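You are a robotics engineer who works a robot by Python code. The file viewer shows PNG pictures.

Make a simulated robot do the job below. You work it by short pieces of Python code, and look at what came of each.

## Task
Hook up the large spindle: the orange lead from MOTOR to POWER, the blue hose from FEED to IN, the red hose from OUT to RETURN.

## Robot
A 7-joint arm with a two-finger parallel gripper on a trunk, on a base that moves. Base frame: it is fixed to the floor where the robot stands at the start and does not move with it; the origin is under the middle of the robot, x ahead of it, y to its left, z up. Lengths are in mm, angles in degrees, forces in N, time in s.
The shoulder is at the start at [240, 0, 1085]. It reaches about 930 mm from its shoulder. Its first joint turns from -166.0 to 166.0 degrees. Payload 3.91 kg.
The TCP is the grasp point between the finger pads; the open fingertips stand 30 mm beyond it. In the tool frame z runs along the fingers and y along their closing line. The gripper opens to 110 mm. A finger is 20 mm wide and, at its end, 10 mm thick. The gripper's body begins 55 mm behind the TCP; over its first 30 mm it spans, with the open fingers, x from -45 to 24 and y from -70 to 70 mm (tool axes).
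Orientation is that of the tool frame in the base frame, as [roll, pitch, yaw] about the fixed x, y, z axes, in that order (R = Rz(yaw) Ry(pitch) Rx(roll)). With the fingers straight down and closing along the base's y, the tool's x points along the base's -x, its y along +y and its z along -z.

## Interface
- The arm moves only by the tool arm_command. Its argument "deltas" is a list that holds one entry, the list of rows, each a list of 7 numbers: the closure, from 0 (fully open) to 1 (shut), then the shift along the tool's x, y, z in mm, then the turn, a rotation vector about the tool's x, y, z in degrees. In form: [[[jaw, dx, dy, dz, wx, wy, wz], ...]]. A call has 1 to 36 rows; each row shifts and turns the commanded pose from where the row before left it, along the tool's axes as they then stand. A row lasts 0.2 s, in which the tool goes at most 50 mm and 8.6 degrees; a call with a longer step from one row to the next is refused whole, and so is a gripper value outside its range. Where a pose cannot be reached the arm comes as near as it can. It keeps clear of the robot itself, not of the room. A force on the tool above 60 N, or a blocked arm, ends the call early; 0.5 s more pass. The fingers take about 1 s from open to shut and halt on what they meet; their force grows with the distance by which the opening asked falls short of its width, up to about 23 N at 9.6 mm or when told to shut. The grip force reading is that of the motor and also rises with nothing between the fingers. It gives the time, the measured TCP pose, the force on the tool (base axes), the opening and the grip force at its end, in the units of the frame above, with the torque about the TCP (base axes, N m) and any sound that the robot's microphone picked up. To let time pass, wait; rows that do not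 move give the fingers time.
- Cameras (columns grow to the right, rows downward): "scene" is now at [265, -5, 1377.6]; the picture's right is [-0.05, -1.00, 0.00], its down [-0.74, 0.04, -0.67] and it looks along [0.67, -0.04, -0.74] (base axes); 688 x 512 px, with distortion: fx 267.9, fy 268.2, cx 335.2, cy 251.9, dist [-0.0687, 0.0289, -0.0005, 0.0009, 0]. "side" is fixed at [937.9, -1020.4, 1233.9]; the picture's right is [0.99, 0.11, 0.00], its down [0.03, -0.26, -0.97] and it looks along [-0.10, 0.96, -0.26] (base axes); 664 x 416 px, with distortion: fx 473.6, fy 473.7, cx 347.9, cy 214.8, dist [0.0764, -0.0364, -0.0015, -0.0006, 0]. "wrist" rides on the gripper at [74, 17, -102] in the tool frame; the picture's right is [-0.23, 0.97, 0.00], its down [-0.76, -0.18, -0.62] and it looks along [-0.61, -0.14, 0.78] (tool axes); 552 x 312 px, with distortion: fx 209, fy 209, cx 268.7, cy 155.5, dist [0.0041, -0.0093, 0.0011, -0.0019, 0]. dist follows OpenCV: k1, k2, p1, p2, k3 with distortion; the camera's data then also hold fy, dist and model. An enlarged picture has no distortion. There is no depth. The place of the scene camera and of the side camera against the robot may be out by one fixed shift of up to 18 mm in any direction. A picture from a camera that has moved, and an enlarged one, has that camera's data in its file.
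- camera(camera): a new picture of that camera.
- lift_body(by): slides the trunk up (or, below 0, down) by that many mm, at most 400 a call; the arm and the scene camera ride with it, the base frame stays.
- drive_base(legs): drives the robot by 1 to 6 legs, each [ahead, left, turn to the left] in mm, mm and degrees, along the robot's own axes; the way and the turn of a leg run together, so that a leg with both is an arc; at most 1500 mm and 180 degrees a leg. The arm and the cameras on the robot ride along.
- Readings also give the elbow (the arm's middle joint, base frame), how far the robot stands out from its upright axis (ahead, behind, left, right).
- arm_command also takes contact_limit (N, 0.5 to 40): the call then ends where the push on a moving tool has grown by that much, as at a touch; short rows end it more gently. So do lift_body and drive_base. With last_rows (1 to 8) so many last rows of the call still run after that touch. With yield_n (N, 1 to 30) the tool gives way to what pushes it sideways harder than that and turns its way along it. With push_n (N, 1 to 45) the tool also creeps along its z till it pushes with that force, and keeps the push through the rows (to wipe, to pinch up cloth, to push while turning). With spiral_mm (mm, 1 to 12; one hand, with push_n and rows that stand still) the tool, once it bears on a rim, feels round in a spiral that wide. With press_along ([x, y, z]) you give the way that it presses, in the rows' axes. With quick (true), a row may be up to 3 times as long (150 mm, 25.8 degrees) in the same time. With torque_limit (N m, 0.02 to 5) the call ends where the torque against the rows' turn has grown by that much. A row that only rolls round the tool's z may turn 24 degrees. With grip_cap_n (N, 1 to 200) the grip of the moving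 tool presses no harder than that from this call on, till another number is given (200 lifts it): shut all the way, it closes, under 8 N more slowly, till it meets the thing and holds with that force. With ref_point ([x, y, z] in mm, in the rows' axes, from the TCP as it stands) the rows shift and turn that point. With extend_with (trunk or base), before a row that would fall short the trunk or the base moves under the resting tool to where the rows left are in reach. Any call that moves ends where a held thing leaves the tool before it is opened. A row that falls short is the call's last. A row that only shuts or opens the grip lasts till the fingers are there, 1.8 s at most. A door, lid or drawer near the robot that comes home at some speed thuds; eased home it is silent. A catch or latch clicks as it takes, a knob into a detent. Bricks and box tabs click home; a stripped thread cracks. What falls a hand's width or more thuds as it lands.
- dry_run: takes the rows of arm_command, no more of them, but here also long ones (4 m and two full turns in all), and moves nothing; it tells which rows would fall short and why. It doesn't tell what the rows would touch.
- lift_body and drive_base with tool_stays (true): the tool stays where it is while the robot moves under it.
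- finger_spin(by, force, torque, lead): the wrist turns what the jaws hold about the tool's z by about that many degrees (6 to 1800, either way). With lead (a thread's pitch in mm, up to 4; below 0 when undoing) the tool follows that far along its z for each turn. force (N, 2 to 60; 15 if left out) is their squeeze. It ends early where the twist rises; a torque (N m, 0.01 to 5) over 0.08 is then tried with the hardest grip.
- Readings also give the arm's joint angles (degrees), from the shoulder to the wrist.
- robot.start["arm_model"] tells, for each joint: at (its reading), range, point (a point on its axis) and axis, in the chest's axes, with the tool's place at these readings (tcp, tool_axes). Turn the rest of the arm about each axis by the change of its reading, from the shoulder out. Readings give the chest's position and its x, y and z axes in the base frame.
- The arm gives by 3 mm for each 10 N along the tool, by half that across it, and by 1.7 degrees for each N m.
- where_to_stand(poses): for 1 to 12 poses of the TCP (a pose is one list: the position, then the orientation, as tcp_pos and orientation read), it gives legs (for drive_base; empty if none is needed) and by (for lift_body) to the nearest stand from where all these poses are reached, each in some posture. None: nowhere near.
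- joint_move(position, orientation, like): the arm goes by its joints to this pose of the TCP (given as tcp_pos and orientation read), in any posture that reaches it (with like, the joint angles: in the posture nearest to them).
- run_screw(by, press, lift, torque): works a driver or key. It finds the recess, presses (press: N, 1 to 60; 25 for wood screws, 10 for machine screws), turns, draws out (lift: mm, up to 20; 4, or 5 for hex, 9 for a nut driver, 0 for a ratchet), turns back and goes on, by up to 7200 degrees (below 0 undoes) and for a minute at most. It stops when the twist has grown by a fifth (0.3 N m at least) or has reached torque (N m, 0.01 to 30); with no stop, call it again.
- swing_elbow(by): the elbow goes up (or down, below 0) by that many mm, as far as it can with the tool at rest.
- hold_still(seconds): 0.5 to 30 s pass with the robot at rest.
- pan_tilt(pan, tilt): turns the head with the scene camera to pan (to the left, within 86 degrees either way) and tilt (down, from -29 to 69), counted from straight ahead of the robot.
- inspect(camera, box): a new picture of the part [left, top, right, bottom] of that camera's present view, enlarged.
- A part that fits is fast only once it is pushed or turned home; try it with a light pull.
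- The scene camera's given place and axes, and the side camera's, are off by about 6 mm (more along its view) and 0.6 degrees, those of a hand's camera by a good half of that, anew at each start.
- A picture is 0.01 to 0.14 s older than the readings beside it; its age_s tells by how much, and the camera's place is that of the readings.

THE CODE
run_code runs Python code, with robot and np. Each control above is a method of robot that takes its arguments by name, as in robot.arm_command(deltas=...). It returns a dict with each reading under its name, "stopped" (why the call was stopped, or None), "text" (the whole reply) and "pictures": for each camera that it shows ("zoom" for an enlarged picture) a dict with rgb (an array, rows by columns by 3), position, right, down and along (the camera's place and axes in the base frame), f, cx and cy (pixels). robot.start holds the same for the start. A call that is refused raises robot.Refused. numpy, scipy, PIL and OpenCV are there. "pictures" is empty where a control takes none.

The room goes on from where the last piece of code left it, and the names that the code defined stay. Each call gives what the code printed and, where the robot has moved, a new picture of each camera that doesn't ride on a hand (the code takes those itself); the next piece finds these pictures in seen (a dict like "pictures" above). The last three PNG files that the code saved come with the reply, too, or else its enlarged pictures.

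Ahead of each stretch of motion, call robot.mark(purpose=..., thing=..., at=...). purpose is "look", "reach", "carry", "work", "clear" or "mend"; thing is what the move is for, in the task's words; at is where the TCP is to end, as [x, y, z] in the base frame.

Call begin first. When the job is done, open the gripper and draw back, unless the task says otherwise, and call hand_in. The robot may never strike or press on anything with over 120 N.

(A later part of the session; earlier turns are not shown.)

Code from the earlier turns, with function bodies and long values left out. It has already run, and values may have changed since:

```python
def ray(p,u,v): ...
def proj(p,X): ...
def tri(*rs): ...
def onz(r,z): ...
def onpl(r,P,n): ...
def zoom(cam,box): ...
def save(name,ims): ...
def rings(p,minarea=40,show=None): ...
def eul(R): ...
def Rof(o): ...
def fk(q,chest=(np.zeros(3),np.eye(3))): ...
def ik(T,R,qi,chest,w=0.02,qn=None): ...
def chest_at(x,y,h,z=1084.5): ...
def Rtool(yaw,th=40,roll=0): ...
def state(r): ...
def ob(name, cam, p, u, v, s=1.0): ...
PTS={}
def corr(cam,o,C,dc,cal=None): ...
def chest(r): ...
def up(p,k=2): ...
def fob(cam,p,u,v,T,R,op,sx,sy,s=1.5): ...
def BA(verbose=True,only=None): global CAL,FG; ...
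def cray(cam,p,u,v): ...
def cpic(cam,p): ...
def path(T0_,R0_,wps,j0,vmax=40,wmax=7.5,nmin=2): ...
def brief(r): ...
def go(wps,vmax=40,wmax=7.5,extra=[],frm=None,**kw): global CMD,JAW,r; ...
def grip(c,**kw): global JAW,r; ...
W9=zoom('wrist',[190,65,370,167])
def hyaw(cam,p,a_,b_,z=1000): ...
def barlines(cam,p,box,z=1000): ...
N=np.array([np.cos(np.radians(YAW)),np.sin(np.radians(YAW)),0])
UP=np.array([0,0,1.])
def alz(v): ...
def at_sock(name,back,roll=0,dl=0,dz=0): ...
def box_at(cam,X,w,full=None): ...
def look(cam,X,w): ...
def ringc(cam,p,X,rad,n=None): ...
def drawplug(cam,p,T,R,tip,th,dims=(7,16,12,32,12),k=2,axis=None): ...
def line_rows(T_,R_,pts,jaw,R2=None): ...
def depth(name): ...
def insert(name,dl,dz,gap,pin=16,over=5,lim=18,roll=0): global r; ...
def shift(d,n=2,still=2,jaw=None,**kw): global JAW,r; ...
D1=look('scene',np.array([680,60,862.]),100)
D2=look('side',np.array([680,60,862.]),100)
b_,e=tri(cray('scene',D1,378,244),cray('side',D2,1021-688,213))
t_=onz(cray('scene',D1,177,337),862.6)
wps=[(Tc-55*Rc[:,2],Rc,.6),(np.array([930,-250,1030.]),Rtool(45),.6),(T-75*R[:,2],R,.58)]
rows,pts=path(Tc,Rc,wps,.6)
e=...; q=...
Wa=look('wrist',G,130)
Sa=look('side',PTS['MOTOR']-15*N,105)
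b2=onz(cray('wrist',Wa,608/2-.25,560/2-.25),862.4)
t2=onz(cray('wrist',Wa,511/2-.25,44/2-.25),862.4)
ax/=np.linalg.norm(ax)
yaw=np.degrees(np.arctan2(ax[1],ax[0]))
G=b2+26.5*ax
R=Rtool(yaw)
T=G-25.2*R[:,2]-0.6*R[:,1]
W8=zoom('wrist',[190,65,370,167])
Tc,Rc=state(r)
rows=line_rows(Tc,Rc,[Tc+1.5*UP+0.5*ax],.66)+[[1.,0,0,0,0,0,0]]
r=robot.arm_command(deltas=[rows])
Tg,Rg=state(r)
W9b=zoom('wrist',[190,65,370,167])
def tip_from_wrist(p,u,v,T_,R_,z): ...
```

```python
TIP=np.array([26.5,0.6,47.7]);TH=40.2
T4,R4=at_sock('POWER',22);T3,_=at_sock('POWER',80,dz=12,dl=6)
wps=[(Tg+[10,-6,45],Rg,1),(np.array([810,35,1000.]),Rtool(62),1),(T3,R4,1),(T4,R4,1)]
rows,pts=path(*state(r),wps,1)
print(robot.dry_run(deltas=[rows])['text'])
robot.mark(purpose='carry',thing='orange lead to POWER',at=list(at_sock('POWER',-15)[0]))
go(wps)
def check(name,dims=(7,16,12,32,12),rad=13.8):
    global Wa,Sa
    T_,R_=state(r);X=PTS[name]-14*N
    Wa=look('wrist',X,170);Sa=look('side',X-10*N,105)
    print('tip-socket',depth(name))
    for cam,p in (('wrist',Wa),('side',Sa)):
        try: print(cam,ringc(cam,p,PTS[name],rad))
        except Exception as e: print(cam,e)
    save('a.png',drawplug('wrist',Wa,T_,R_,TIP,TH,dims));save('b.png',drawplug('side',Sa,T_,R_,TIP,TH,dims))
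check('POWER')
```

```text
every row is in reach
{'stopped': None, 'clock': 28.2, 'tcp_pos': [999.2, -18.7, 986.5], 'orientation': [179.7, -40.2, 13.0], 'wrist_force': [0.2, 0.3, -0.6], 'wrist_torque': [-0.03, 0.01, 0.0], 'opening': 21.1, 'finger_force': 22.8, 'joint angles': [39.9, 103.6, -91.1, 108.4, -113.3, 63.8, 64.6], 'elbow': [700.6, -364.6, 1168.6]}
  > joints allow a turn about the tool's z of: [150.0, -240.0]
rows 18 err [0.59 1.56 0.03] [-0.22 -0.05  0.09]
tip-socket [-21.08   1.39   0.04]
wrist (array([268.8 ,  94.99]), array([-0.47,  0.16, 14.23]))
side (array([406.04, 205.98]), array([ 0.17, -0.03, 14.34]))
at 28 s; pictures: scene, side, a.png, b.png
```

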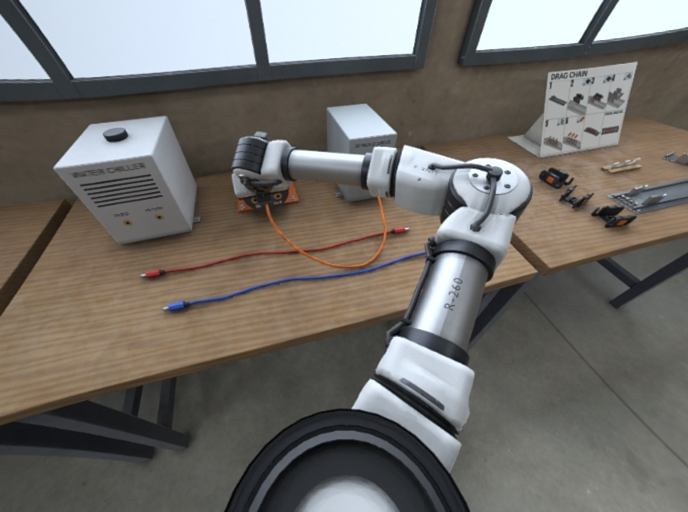

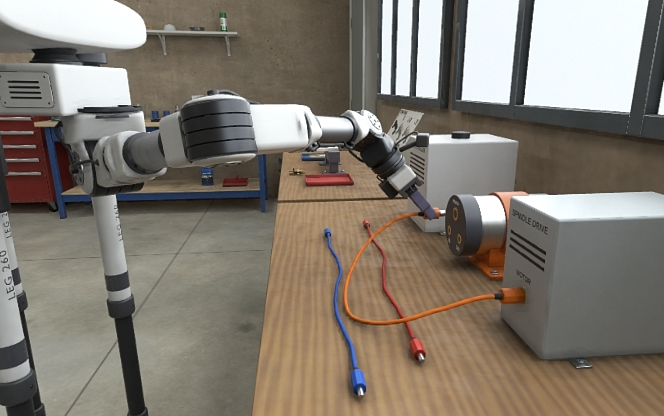

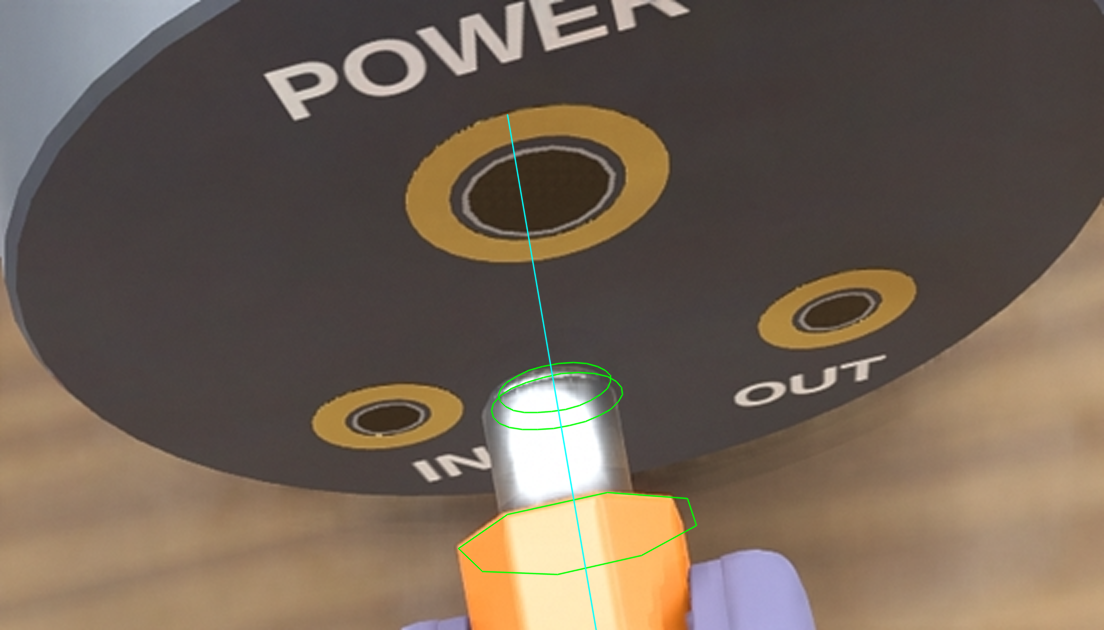

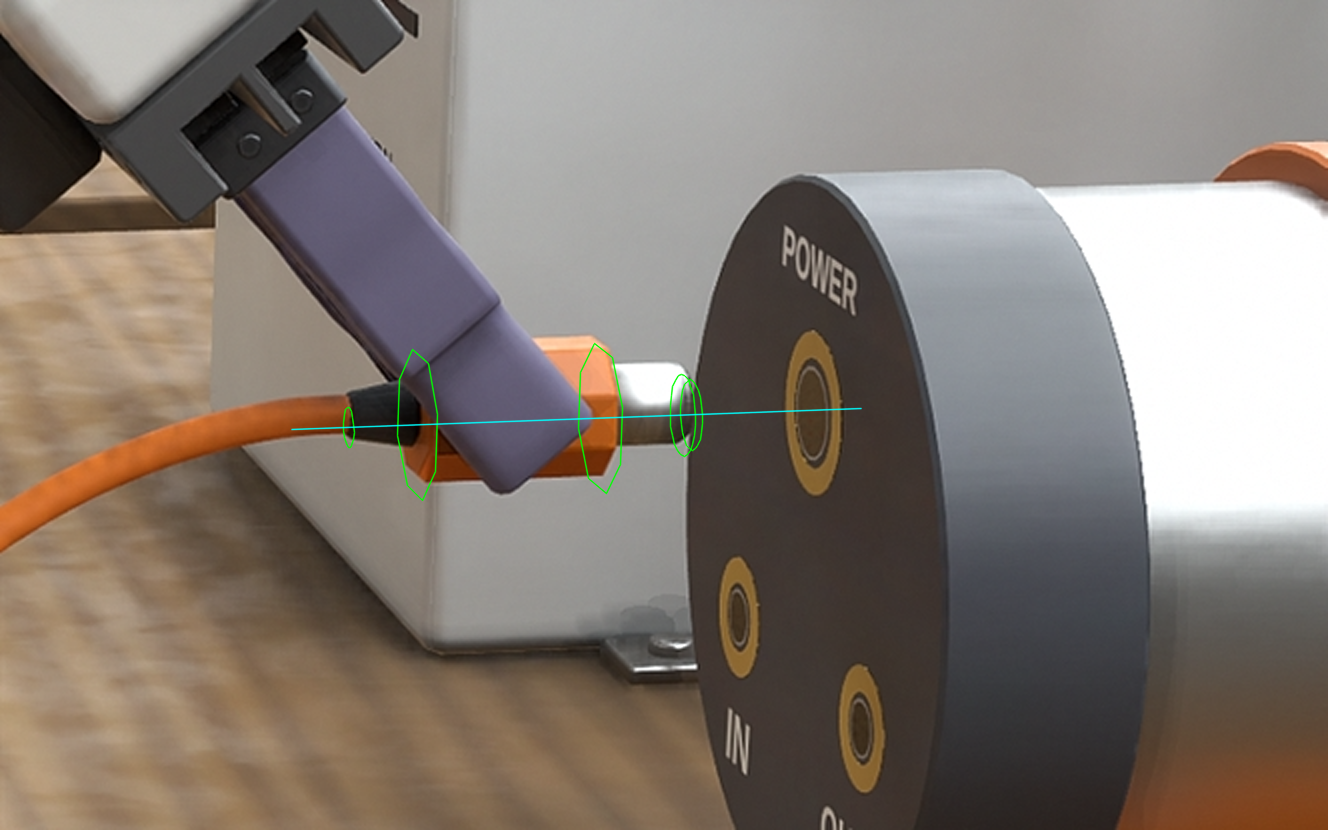

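```python
for n,rad in (('POWER',14),('IN',10.5),('OUT',10.5)):
    uv,k=ringc('wrist',Wa,PTS[n],rad);print(n,k);ob(n,'wrist',Wa,*uv,.7)
robot.mark(purpose='work',thing='orange lead into POWER',at=list(at_sock('POWER',-15)[0]))
insert('POWER',-1.8,-1.4,21.1,pin=15,over=6)
X=PTS['POWER']-15*N
Wa=look('wrist',X,150);Sa=look('side',X,105)
save('a.png',[Wa,Sa])
```

```text
POWER [-0.47  0.16 14.23]
IN [ 0.   -0.6  10.96]
OUT [-0.64 -0.13 10.96]
{'stopped': "stopped in row 11: the force on the tool changed by as much as was asked; the commanded pose now lies on the row's line, as far along as the tool got", 'clock': 31.3, 'tcp_pos': [1035.4, -12.0, 985.8], 'orientation': [179.5, -39.3, 12.6], 'wrist_force': [-3.6, -2.8, -1.0], 'wrist_torque': [-0.04, -0.05, 0.07], 'opening': 21.1, 'finger_force': 22.9, 'joint angles': [35.5, 102.6, -92.1, 99.8, -111.6, 63.2, 60.2], 'elbow': [716.4, -344.9, 1162.7]}
  > joints allow a turn about the tool's z of: [150.0, -240.0]
  > heard: snap
  > stopped in row 11: the force on the tool changed by as much as was asked; the commanded pose now lies on the row's line, as far along as the tool got
tip-socket [15.39 -0.57 -1.46] F [-4.13 -1.94 -1.  ]
at 31 s; pictures: scene, side, a.png
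```

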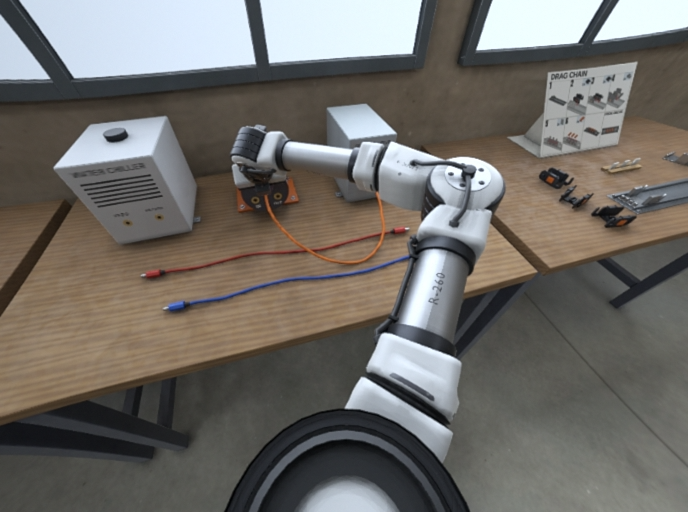

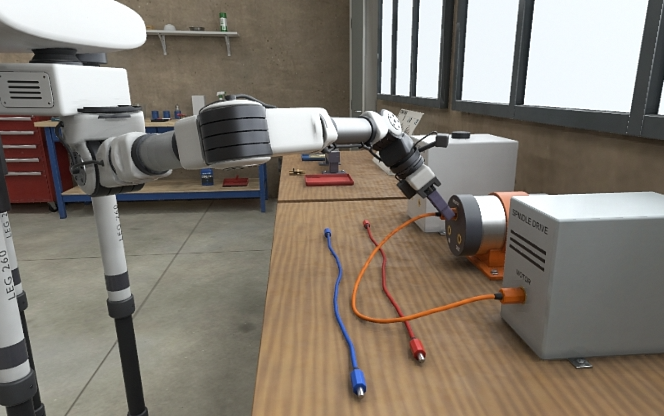

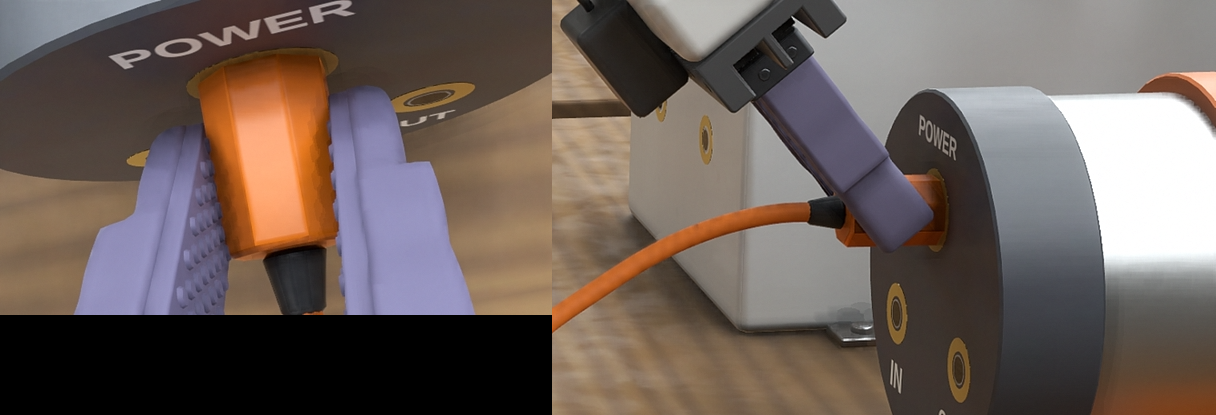

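```python
robot.mark(purpose='work',thing='orange lead in POWER, light pull',at=r['tcp_pos'])
shift(-4*N);print(depth('POWER'),alz(np.array(r['wrist_force'])))
D1=look('scene',PTS['bLb']+[0,25,0],100);D2=look('side',PTS['bLb'],100)
save('a.png',[D1,D2])
```

```text
{'stopped': None, 'clock': 32.3, 'tcp_pos': [1035.6, -12.8, 984.3], 'orientation': [180.0, -40.2, 12.6], 'wrist_force': [7.3, 1.2, -1.4], 'wrist_torque': [-0.02, -0.1, -0.07], 'opening': 21.1, 'finger_force': 22.9, 'joint angles': [36.1, 102.4, -92.0, 100.7, -112.7, 62.5, 60.9], 'elbow': [715.8, -348.9, 1160.8]}
  > mean force: [6.69, 0.72, -1.95]
  > joints allow a turn about the tool's z of: [150.0, -240.0]
[15.73 -0.97 -2.17] [ 7.39 -0.44 -1.4 ]
at 32 s; pictures: scene, side, a.png
```

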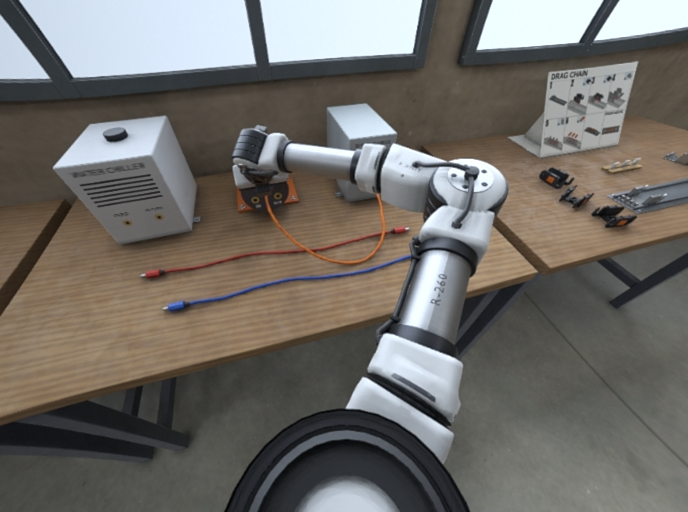

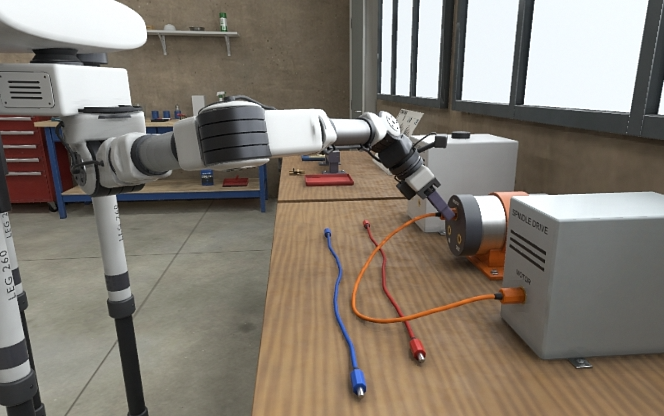

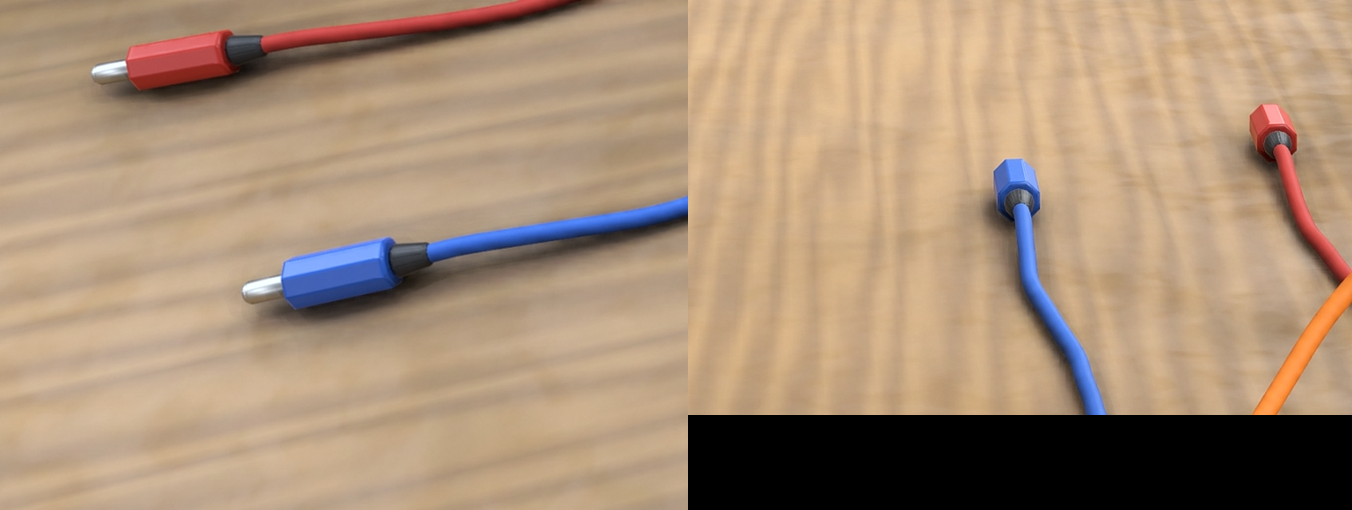

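```python
ZH=859.4
b_=onz(cray('scene',D1,429,253),ZH);t_=onz(cray('scene',D1,246,293),ZH);print(b_,t_,np.linalg.norm(t_-b_),tri(cray('scene',D1,429,253),cray('side',D2,1022-688,209)))
def grasp_pose(b_,t_,z=881.5,s=11.7):
    ax=t_-b_;ax[2]=0;ax/=np.linalg.norm(ax);yaw=np.degrees(np.arctan2(ax[1],ax[0]));R=Rtool(yaw);T=b_+s*ax;T[2]=z
    return T,R,yaw,ax
T,R,yaw,ax=grasp_pose(b_,t_);print(T,yaw)
Tc,Rc=state(r)
wps=[(Tc-50*Rc[:,2],Rc,.64),(np.array([890,40,1020.]),Rtool(55),.64),(T-70*R[:,2],R,.64)]
robot.mark(purpose='clear',thing='orange lead in POWER',at=list(wps[0][0]))
grip(.64)
robot.mark(purpose='reach',thing='blue hose',at=list(T))
go(wps)
Wa=look('wrist',(b_+t_)/2,130);Sa=look('side',PTS['POWER']-15*N,105)
save('a.png',up(Wa));save('b.png',Sa)
```

```text
[770.17 147.72 859.4 ] [757.93 204.73 859.4 ] 58.30775154261024 (array([770.14, 147.53, 860.25]), [0.5, 0.5])
[767.72 159.16 881.5 ] 102.1254882572661
{'stopped': None, 'clock': 33.8, 'tcp_pos': [1035.6, -12.7, 984.4], 'orientation': [180.0, -40.2, 12.6], 'wrist_force': [-0.8, 0.2, -0.5], 'wrist_torque': [-0.01, 0.04, 0.0], 'opening': 38.9, 'finger_force': 0.0, 'joint angles': [36.0, 102.3, -92.1, 100.5, -112.8, 62.5, 60.8], 'elbow': [714.0, -351.2, 1161.5]}
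  > mean force: [-0.19, -0.38, -0.15]
  > joints allow a turn about the tool's z of: [150.0, -240.0]
{'stopped': None, 'clock': 37.2, 'tcp_pos': [773.5, 114.4, 934.7], 'orientation': [-179.9, -39.9, 102.0], 'wrist_force': [-0.9, 0.5, -0.1], 'wrist_torque': [0.01, -0.02, -0.01], 'opening': 38.9, 'finger_force': 0.2, 'joint angles': [38.3, 85.1, -86.0, 120.3, -76.8, 59.0, -24.3], 'elbow': [711.0, -363.6, 1057.2]}
  > joints allow a turn about the tool's z of: [230.0, -150.0]
rows 15 err [-3.67 -0.77 -0.42] [-0.11  0.05 -0.06]
at 37 s; pictures: scene, side, a.png, b.png
```

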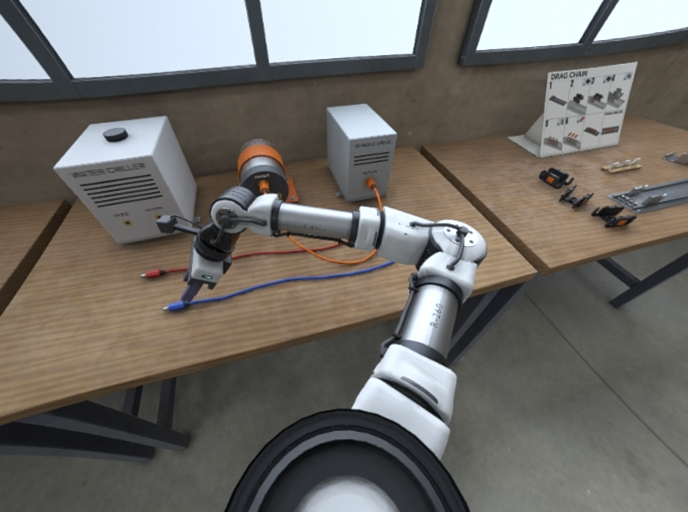

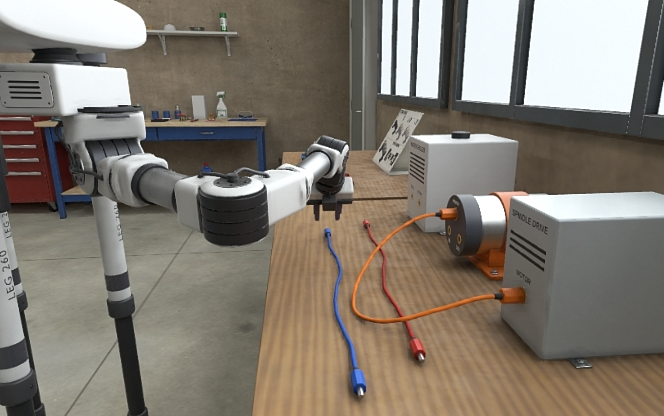

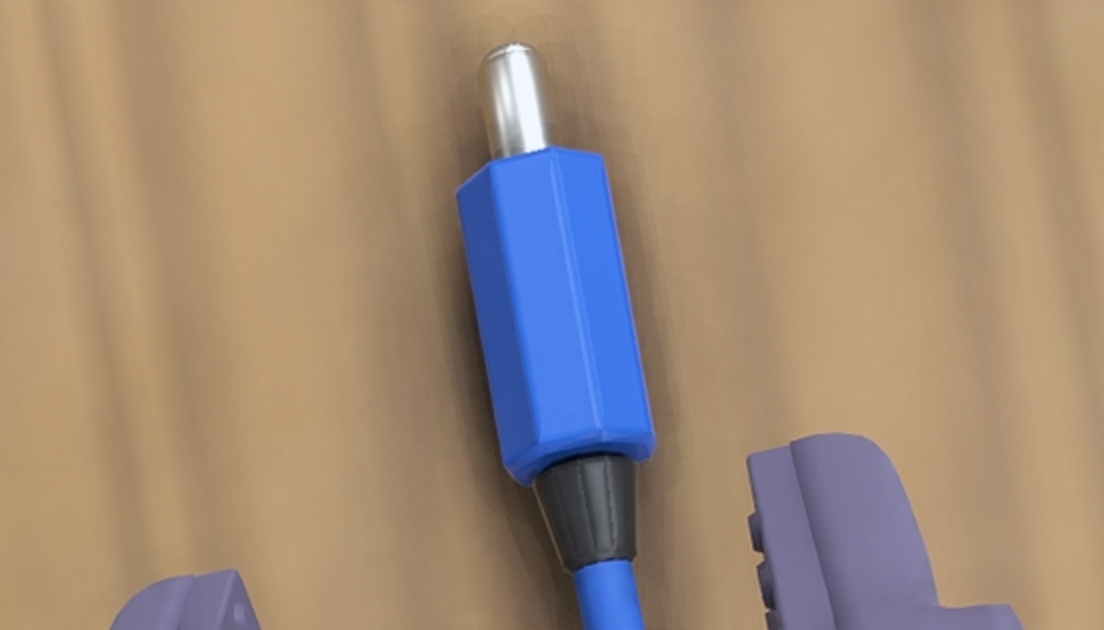

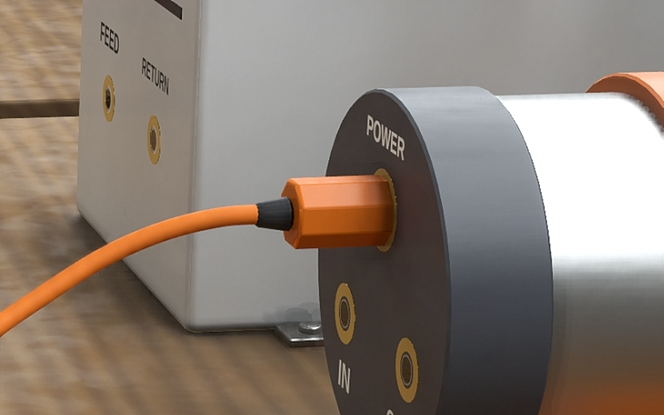

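```python
b2=onz(cray('wrist',Wa,602/2-.25,568/2-.25),ZH);t2=onz(cray('wrist',Wa,511/2-.25,56/2-.25),ZH)
print(b2,t2,np.linalg.norm(t2-b2),b_,t_)
ob('bLb','wrist',Wa,602/2-.25,568/2-.25,1.5);ob('bLb','scene',D1,429,253,2)
T,R,yaw,ax=grasp_pose(b2,t2,z=882.3);T=T-.6*R[:,1];print(T,yaw)
go([(T-25*R[:,2],R,.64),(T,R,.64)],vmax=25)
W8=zoom('wrist',[190,65,370,167]);save('a.png',up(W8))
```

```text
[770.16 148.27 859.4 ] [757.87 205.72 859.4 ] 58.74251546799134 [770.17 147.72 859.4 ] [757.93 204.73 859.4 ]
[767.12 159.59 882.3 ] 102.07050077504469
{'stopped': None, 'clock': 38.7, 'tcp_pos': [766.1, 160.4, 882.6], 'orientation': [-179.9, -39.9, 102.0], 'wrist_force': [0.4, -0.3, -0.1], 'wrist_torque': [0.0, -0.02, 0.0], 'opening': 38.9, 'finger_force': 0.1, 'joint angles': [31.2, 82.6, -92.4, 117.5, -84.9, 53.4, -20.2], 'elbow': [732.3, -323.1, 1038.4]}
  > joints allow a turn about the tool's z of: [240.0, -150.0]
rows 5 err [-1.02  0.81  0.3 ] [-0.11  0.05 -0.01]
at 39 s; pictures: scene, side, a.png
```

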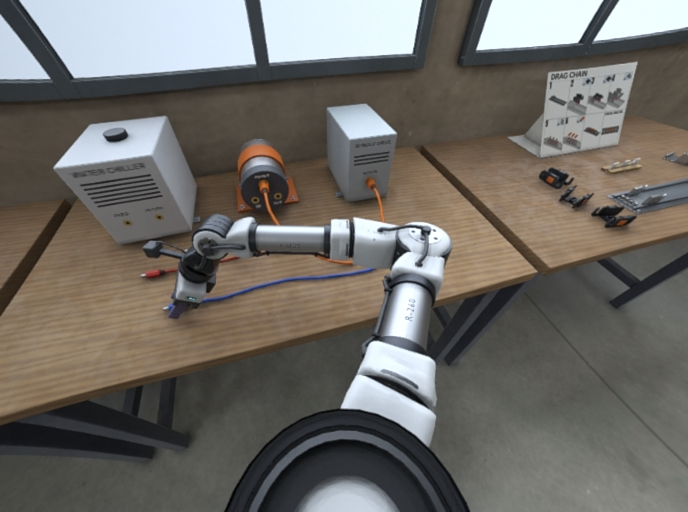

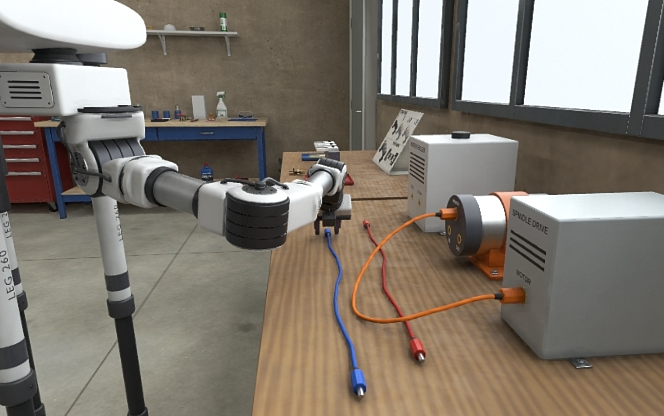

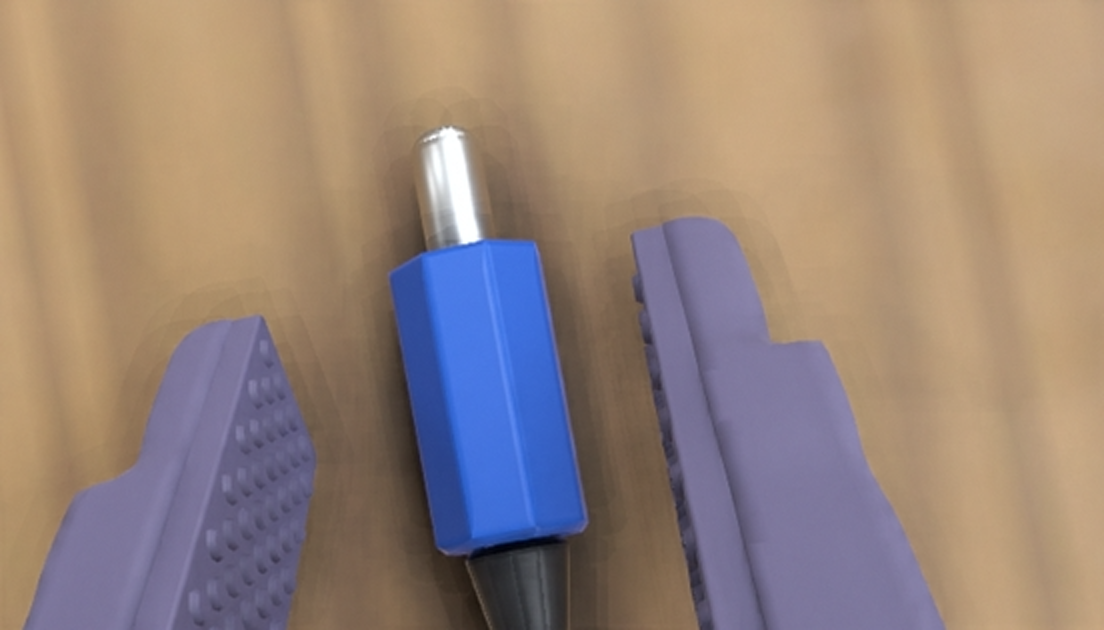

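```python
Tc,Rc=state(r)
rows=line_rows(Tc,Rc,[Tc-1.2*UP-1.5*ax+.7*Rc[:,1]],.7)+[[1.,0,0,0,0,0,0]]
r=robot.arm_command(deltas=[rows]);JAW=1.;brief(r)
Tg,Rg=state(r)
W9c=zoom('wrist',[190,65,370,167])
HD=(3.8,15,8.5,32,12)
def guess_tip(t2,z):
    X=t2.copy();X[2]=z;k=Rg.T@(X-Tg);k[1]=.6;return k
TIP=guess_tip(t2+.7*ax,ZH);TH=-r['orientation'][1];print(TIP,TH)
save('a.png',drawplug('wrist',W9c,Tg,Rg,TIP,TH,HD))
```

```text
{'stopped': None, 'clock': 39.5, 'tcp_pos': [767.6, 159.2, 882.5], 'orientation': [180.0, -40.0, 102.1], 'wrist_force': [0.2, -0.4, -0.7], 'wrist_torque': [-0.01, -0.05, 0.0], 'opening': 15.6, 'finger_force': 23.7, 'joint angles': [31.5, 82.4, -92.4, 117.4, -84.7, 53.3, -20.7], 'elbow': [729.9, -324.8, 1036.9]}
  > joints allow a turn about the tool's z of: [240.0, -150.0]
[22.09  0.6  48.69] 40.0
at 40 s; pictures: scene, side, a.png
```

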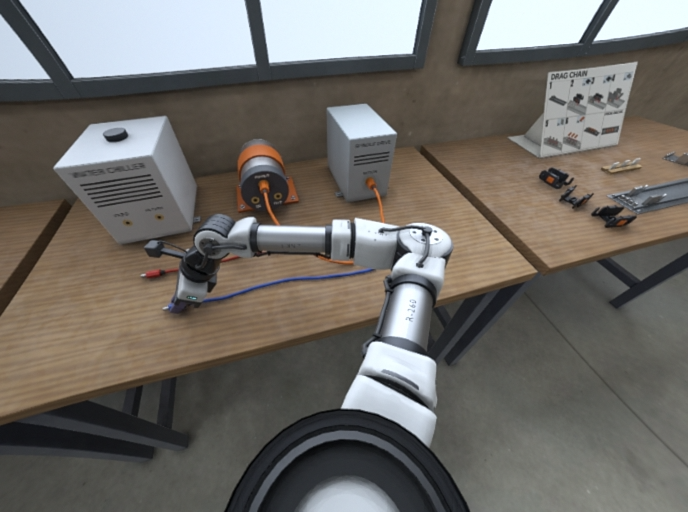

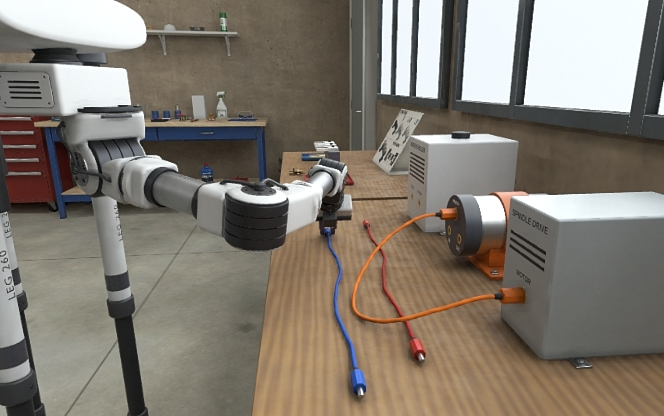

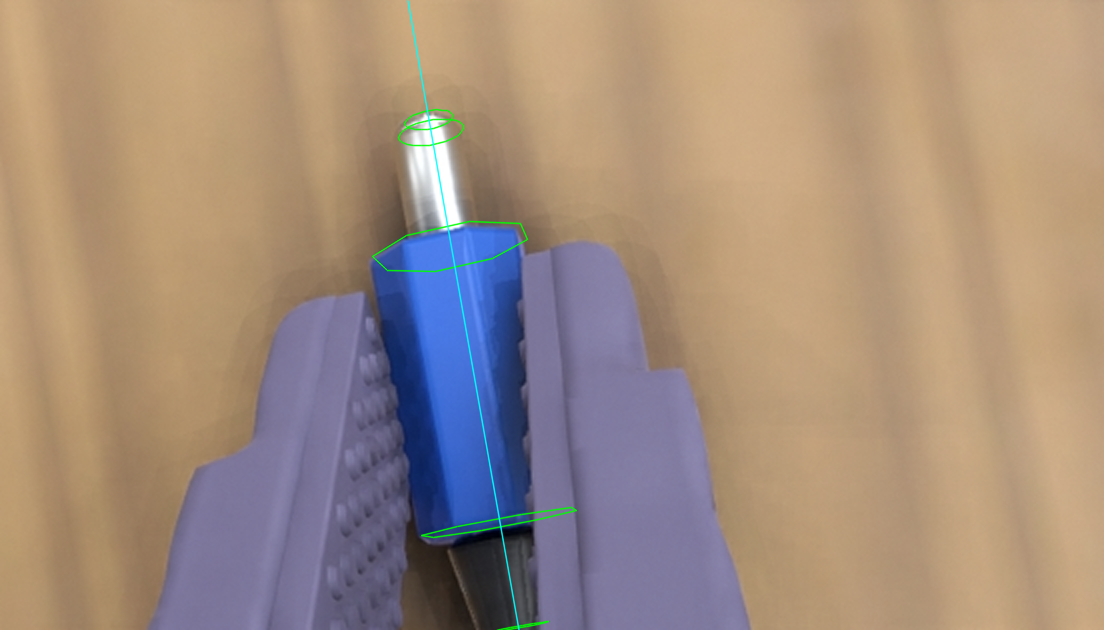

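```python
BA(only=['MOTOR','POWER','IN','OUT','FEED','RETURN'])
T4,R4=at_sock('FEED',22);T3,_=at_sock('FEED',70,dz=16,dl=-4)
wps=[(Tg+[-4,22,45],Rg,1),(np.array([785,275,975.]),Rtool(62),1),(T3,R4,1),(T4,R4,1)]
rows,pts=path(*state(r),wps,1)
print(robot.dry_run(deltas=[rows])['text'])
robot.mark(purpose='carry',thing='blue hose to FEED',at=list(at_sock('FEED',-15)[0]))
go(wps)
check('FEED',HD,11)
```

```text
scene [-8.45 -2.82  1.68 -0.15 -0.08 -0.04] [1.91 1.95 1.05 0.16 0.14 0.09]
side [10.4  -1.26 10.83  0.05 -0.02  0.26] [1.79 1.85 1.92 0.13 0.1  0.17]
wrist [ 2.71 -1.26  5.87 -0.32 -0.31 -0.03] [0.68 0.88 1.03 0.23 0.18 0.19]
finger [ 1.2  10.34 29.85]
IN [1062.59   26.31  921.17] [0.78 0.63 1.48]
OUT [1076.95  -36.27  921.04] [0.8  0.54 1.4 ]
POWER [1069.87   -5.07  967.25] [0.86 0.61 1.41]
MOTOR [1139.09 -307.94  920.37] [0.89 0.57 1.22]
FEED [988.01 356.75 921.54] [1.23 1.81 2.11]
RETURN [1005.67  278.48  921.38] [1.15 1.47 1.95]
[('oRt', 'side', 0.96), ('rRb', 'side', 1.38), ('bRb', 'side', 0.96), ('fing', 'wrist', 1.68), ('fing', 'wrist', 1.0), ('fing', 'wrist', 1.68), ('fing', 'wrist', 2.06), ('fing', 'wrist', 1.65)]
every row is in reach
{'stopped': None, 'clock': 43.2, 'tcp_pos': [920.5, 341.1, 944.8], 'orientation': [-180.0, -40.2, 12.7], 'wrist_force': [0.2, 0.5, 0.9], 'wrist_torque': [0.0, -0.03, 0.02], 'opening': 15.6, 'finger_force': 23.2, 'joint angles': [-14.4, 97.1, -96.6, 75.5, -121.2, 77.5, 82.2], 'elbow': [749.8, -46.1, 1127.8]}
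  > joints allow a turn about the tool's z of: [110.0, -260.0]
rows 16 err [ 1.12 -0.78  0.16] [ 0.04 -0.2  -0.02]
tip-socket [-21.    -1.02   0.32]
wrist (array([268.31,  94.83]), array([-0.87,  0.98, 10.49]))
side (array([386.06, 209.28]), array([ 0.51, -0.1 ,  9.53]))
at 43 s; pictures: scene, side, a.png, b.png
```

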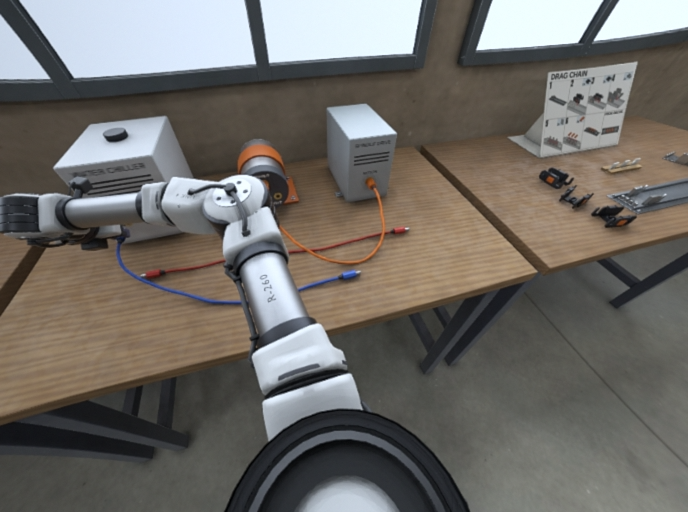

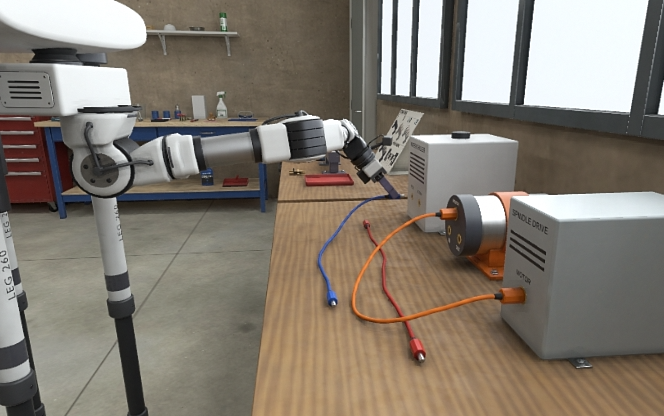

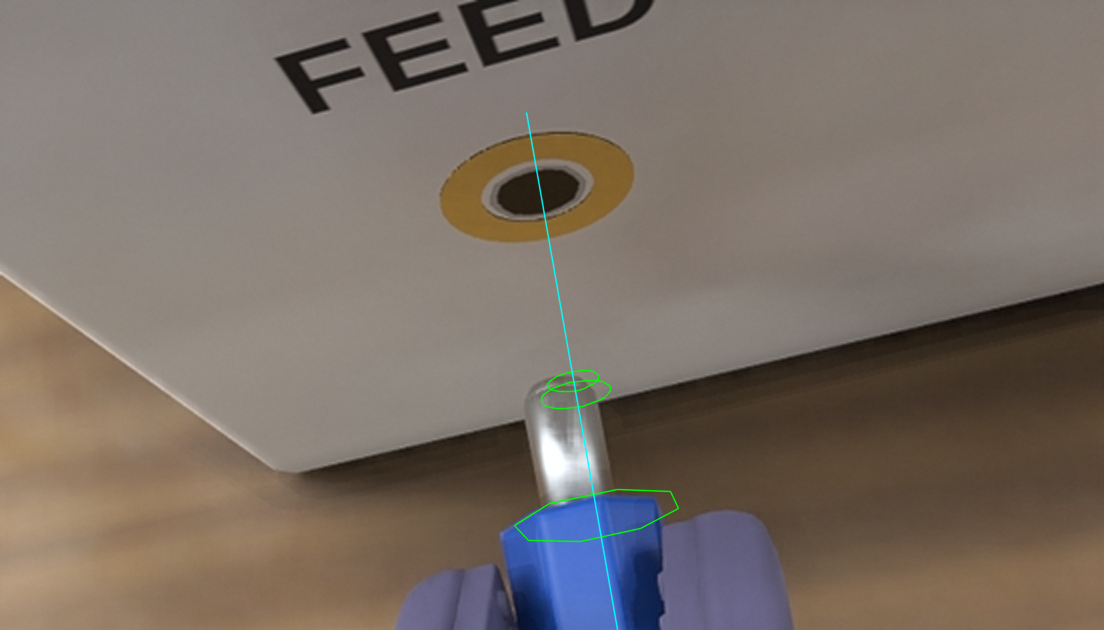

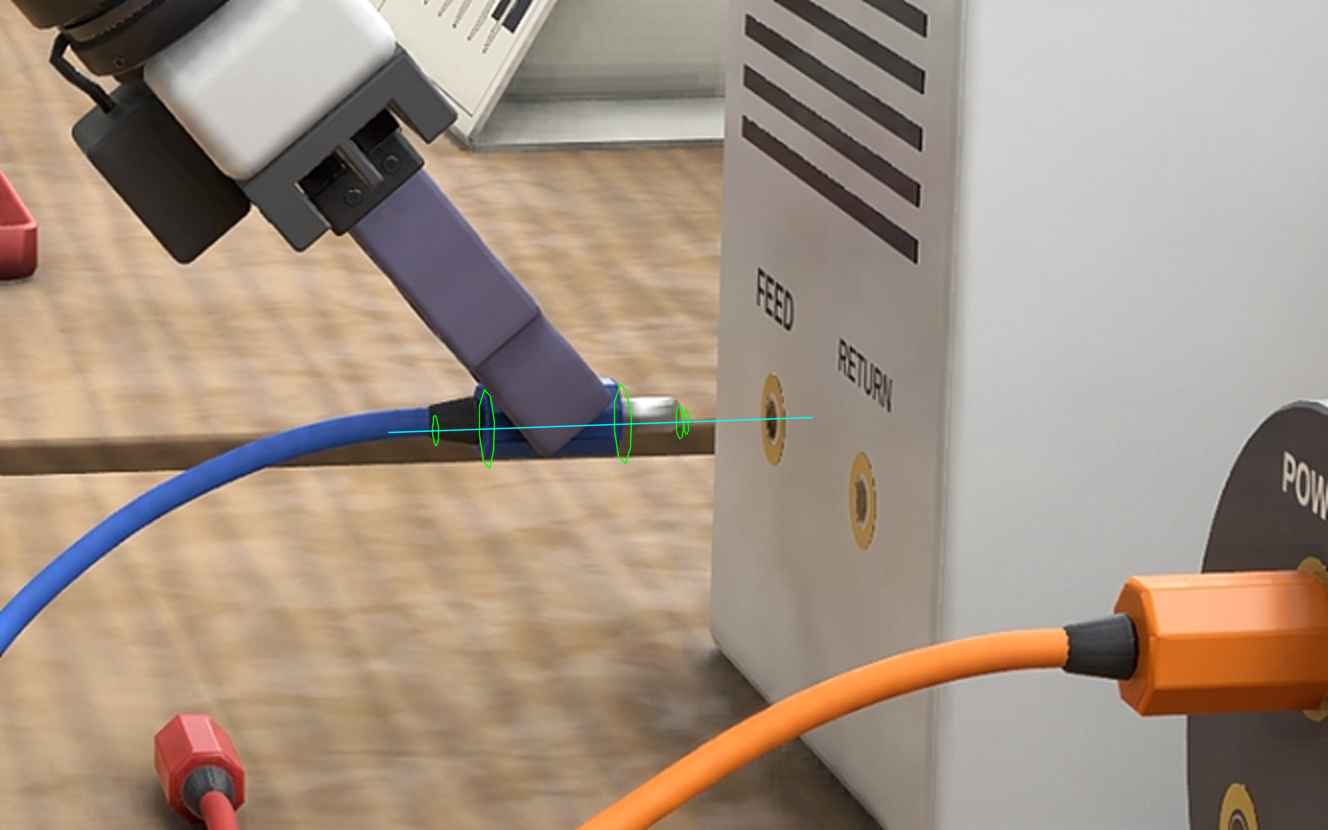

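```python
def Cm(p):
    C=np.array([p['right'],p['down'],p['along']]).T;U,_,Vt=np.linalg.svd(C);return U@Vt
Ts,Rs=state(robot.start);MR=Rs.T@Cm(robot.start['pictures']['wrist']);MT=Rs.T@(robot.start['pictures']['wrist']['position']-Ts)
def toolpose(p):
    R_=Cm(p)@MR.T;return np.array(p['position'])-R_@MT,R_
T_,R_=toolpose(Wa);print(T_,eul(R_),r['tcp_pos'],r['orientation'],MT)
Sb=look('side',PTS['FEED']-30*N,60)
save('a.png',drawplug('side',Sb,T_,R_,TIP,TH,HD));save('b.png',drawplug('wrist',Wa,T_,R_,TIP,TH,HD))
```

```text
[923.95 342.   945.43] [-179.92  -40.14   12.68] [920.5, 341.1, 944.8] [-180.0, -40.2, 12.7] [  72.5    16.42 -103.93]
at 43 s; pictures: a.png, b.png
```

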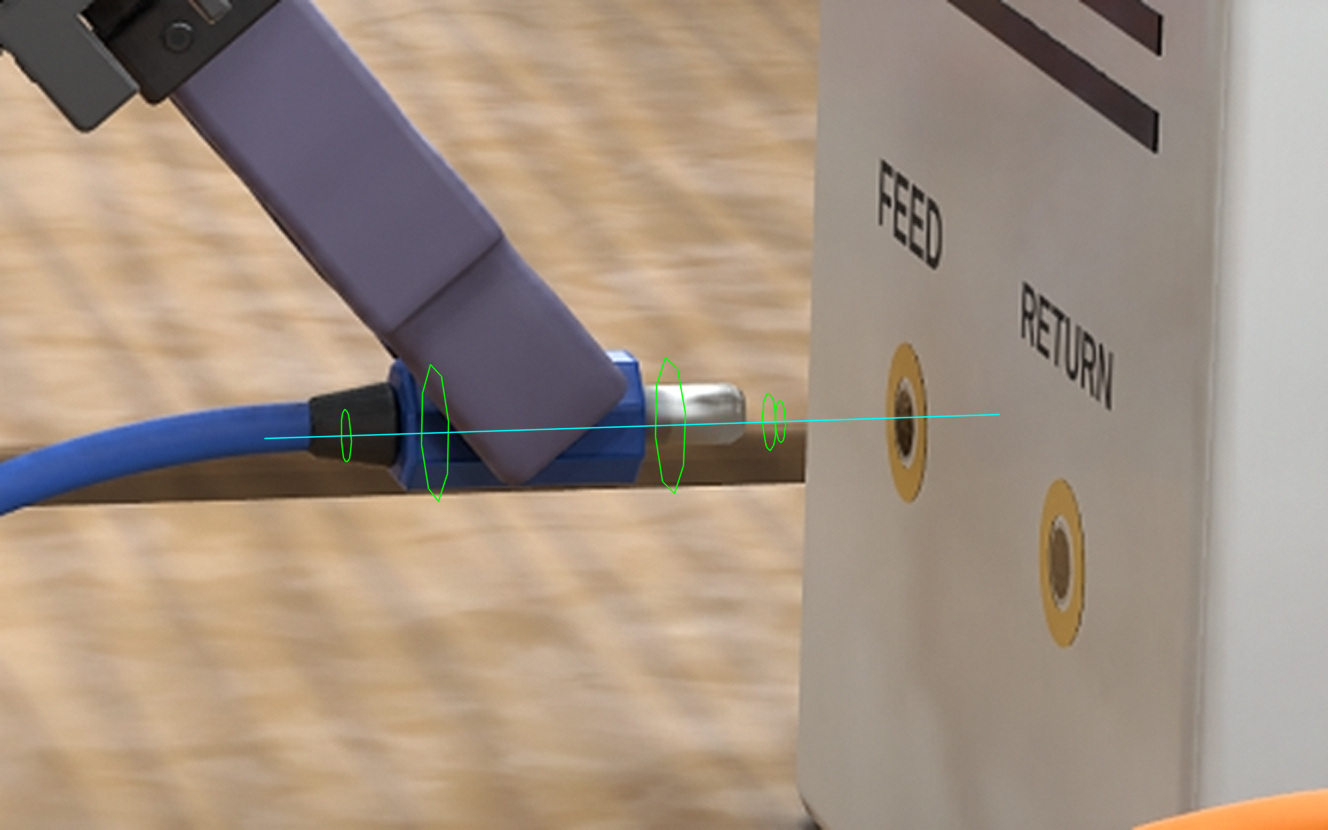

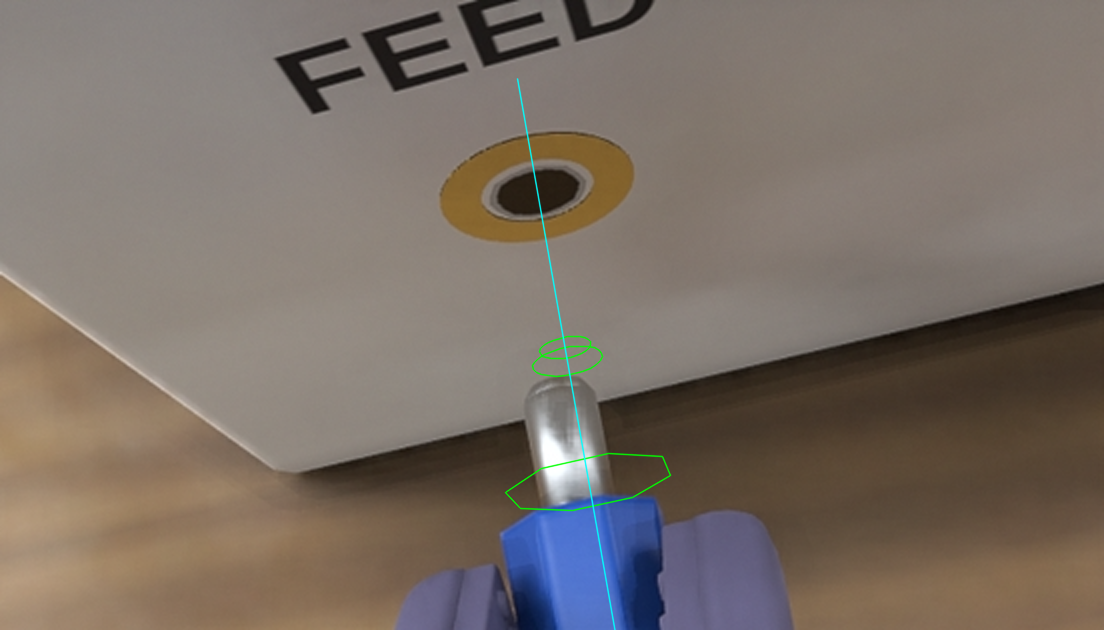

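```python
uv,k=ringc('wrist',Wa,PTS['FEED'],11);ob('FEED','wrist',Wa,*uv,.7)
MT=np.array([74,17,-102.])
def true_state():
    return toolpose(robot.camera(camera='wrist')['pictures']['wrist'])
print(true_state()[0])
robot.mark(purpose='work',thing='blue hose into FEED',at=list(at_sock('FEED',-15)[0]))
insert('FEED',-1.2,-1.7,22,pin=15,over=6)
X=PTS['FEED']-15*N
Wa=look('wrist',X,150);Sa=look('side',X,70)
save('a.png',[Wa,Sa])
```

```text
[921.49 342.04 945.94]
{'stopped': None, 'clock': 45.9, 'tcp_pos': [957.3, 349.3, 944.6], 'orientation': [179.7, -39.0, 12.8], 'wrist_force': [-9.4, -4.1, -0.9], 'wrist_torque': [-0.12, 0.25, -0.1], 'opening': 15.6, 'finger_force': 23.3, 'joint angles': [-17.2, 95.9, -96.4, 65.2, -119.7, 74.5, 75.3], 'elbow': [742.3, -29.6, 1118.4]}
  > joints allow a turn about the tool's z of: [120.0, -250.0]
  > heard: snap
tip-socket [16.21 -1.3  -0.88] F [-10.07  -1.93  -0.9 ]
at 46 s; pictures: scene, side, a.png
```

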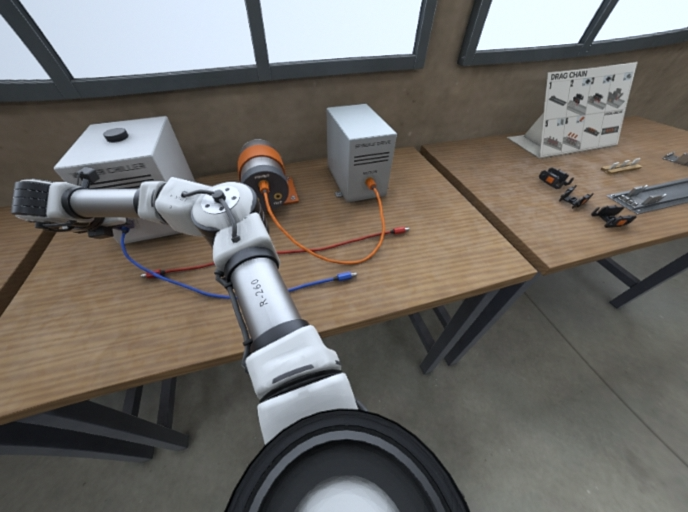

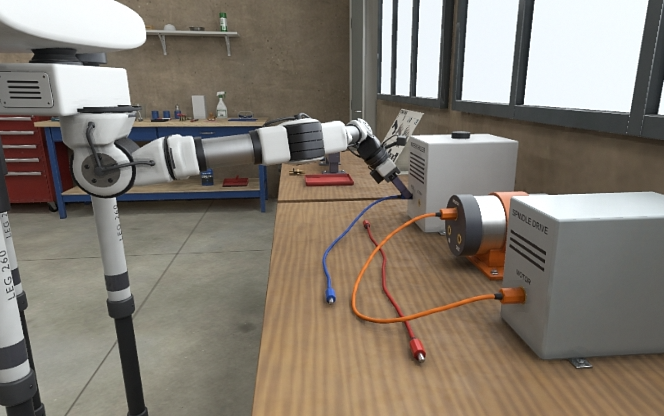

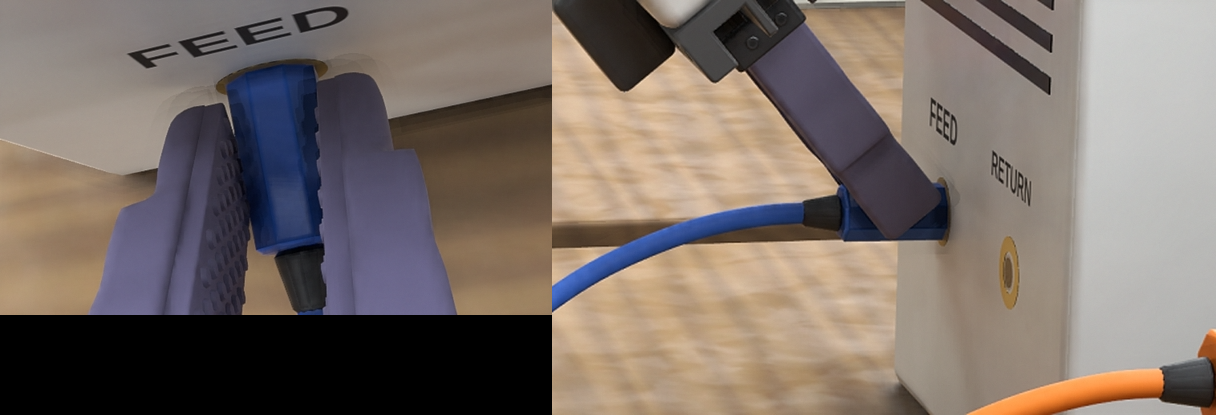

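```python
robot.mark(purpose='work',thing='blue hose in FEED, light pull',at=r['tcp_pos'])
shift(-6*N,n=3);print(depth('FEED'),alz(np.array(r['wrist_force'])))
X=onz(cray('scene',seen['scene'],345,276),ZH);print(X)
D1=look('scene',X,100);D2=look('side',X,90)
save('a.png',[D1,D2])
```

```text
{'stopped': None, 'clock': 47.1, 'tcp_pos': [956.7, 348.1, 943.2], 'orientation': [179.9, -40.2, 12.7], 'wrist_force': [5.3, 1.3, 0.0], 'wrist_torque': [0.01, -0.1, 0.01], 'opening': 15.6, 'finger_force': 22.6, 'joint angles': [-16.8, 96.0, -96.6, 66.4, -120.7, 74.3, 76.4], 'elbow': [743.9, -31.7, 1121.9]}
  > mean force: [3.56, 0.25, -0.2]
  > joints allow a turn about the tool's z of: [120.0, -250.0]
[15.85 -2.25 -1.28] [5.46 0.1  0.  ]
[ 828.5  -210.02  859.4 ]
at 47 s; pictures: scene, side, a.png
```

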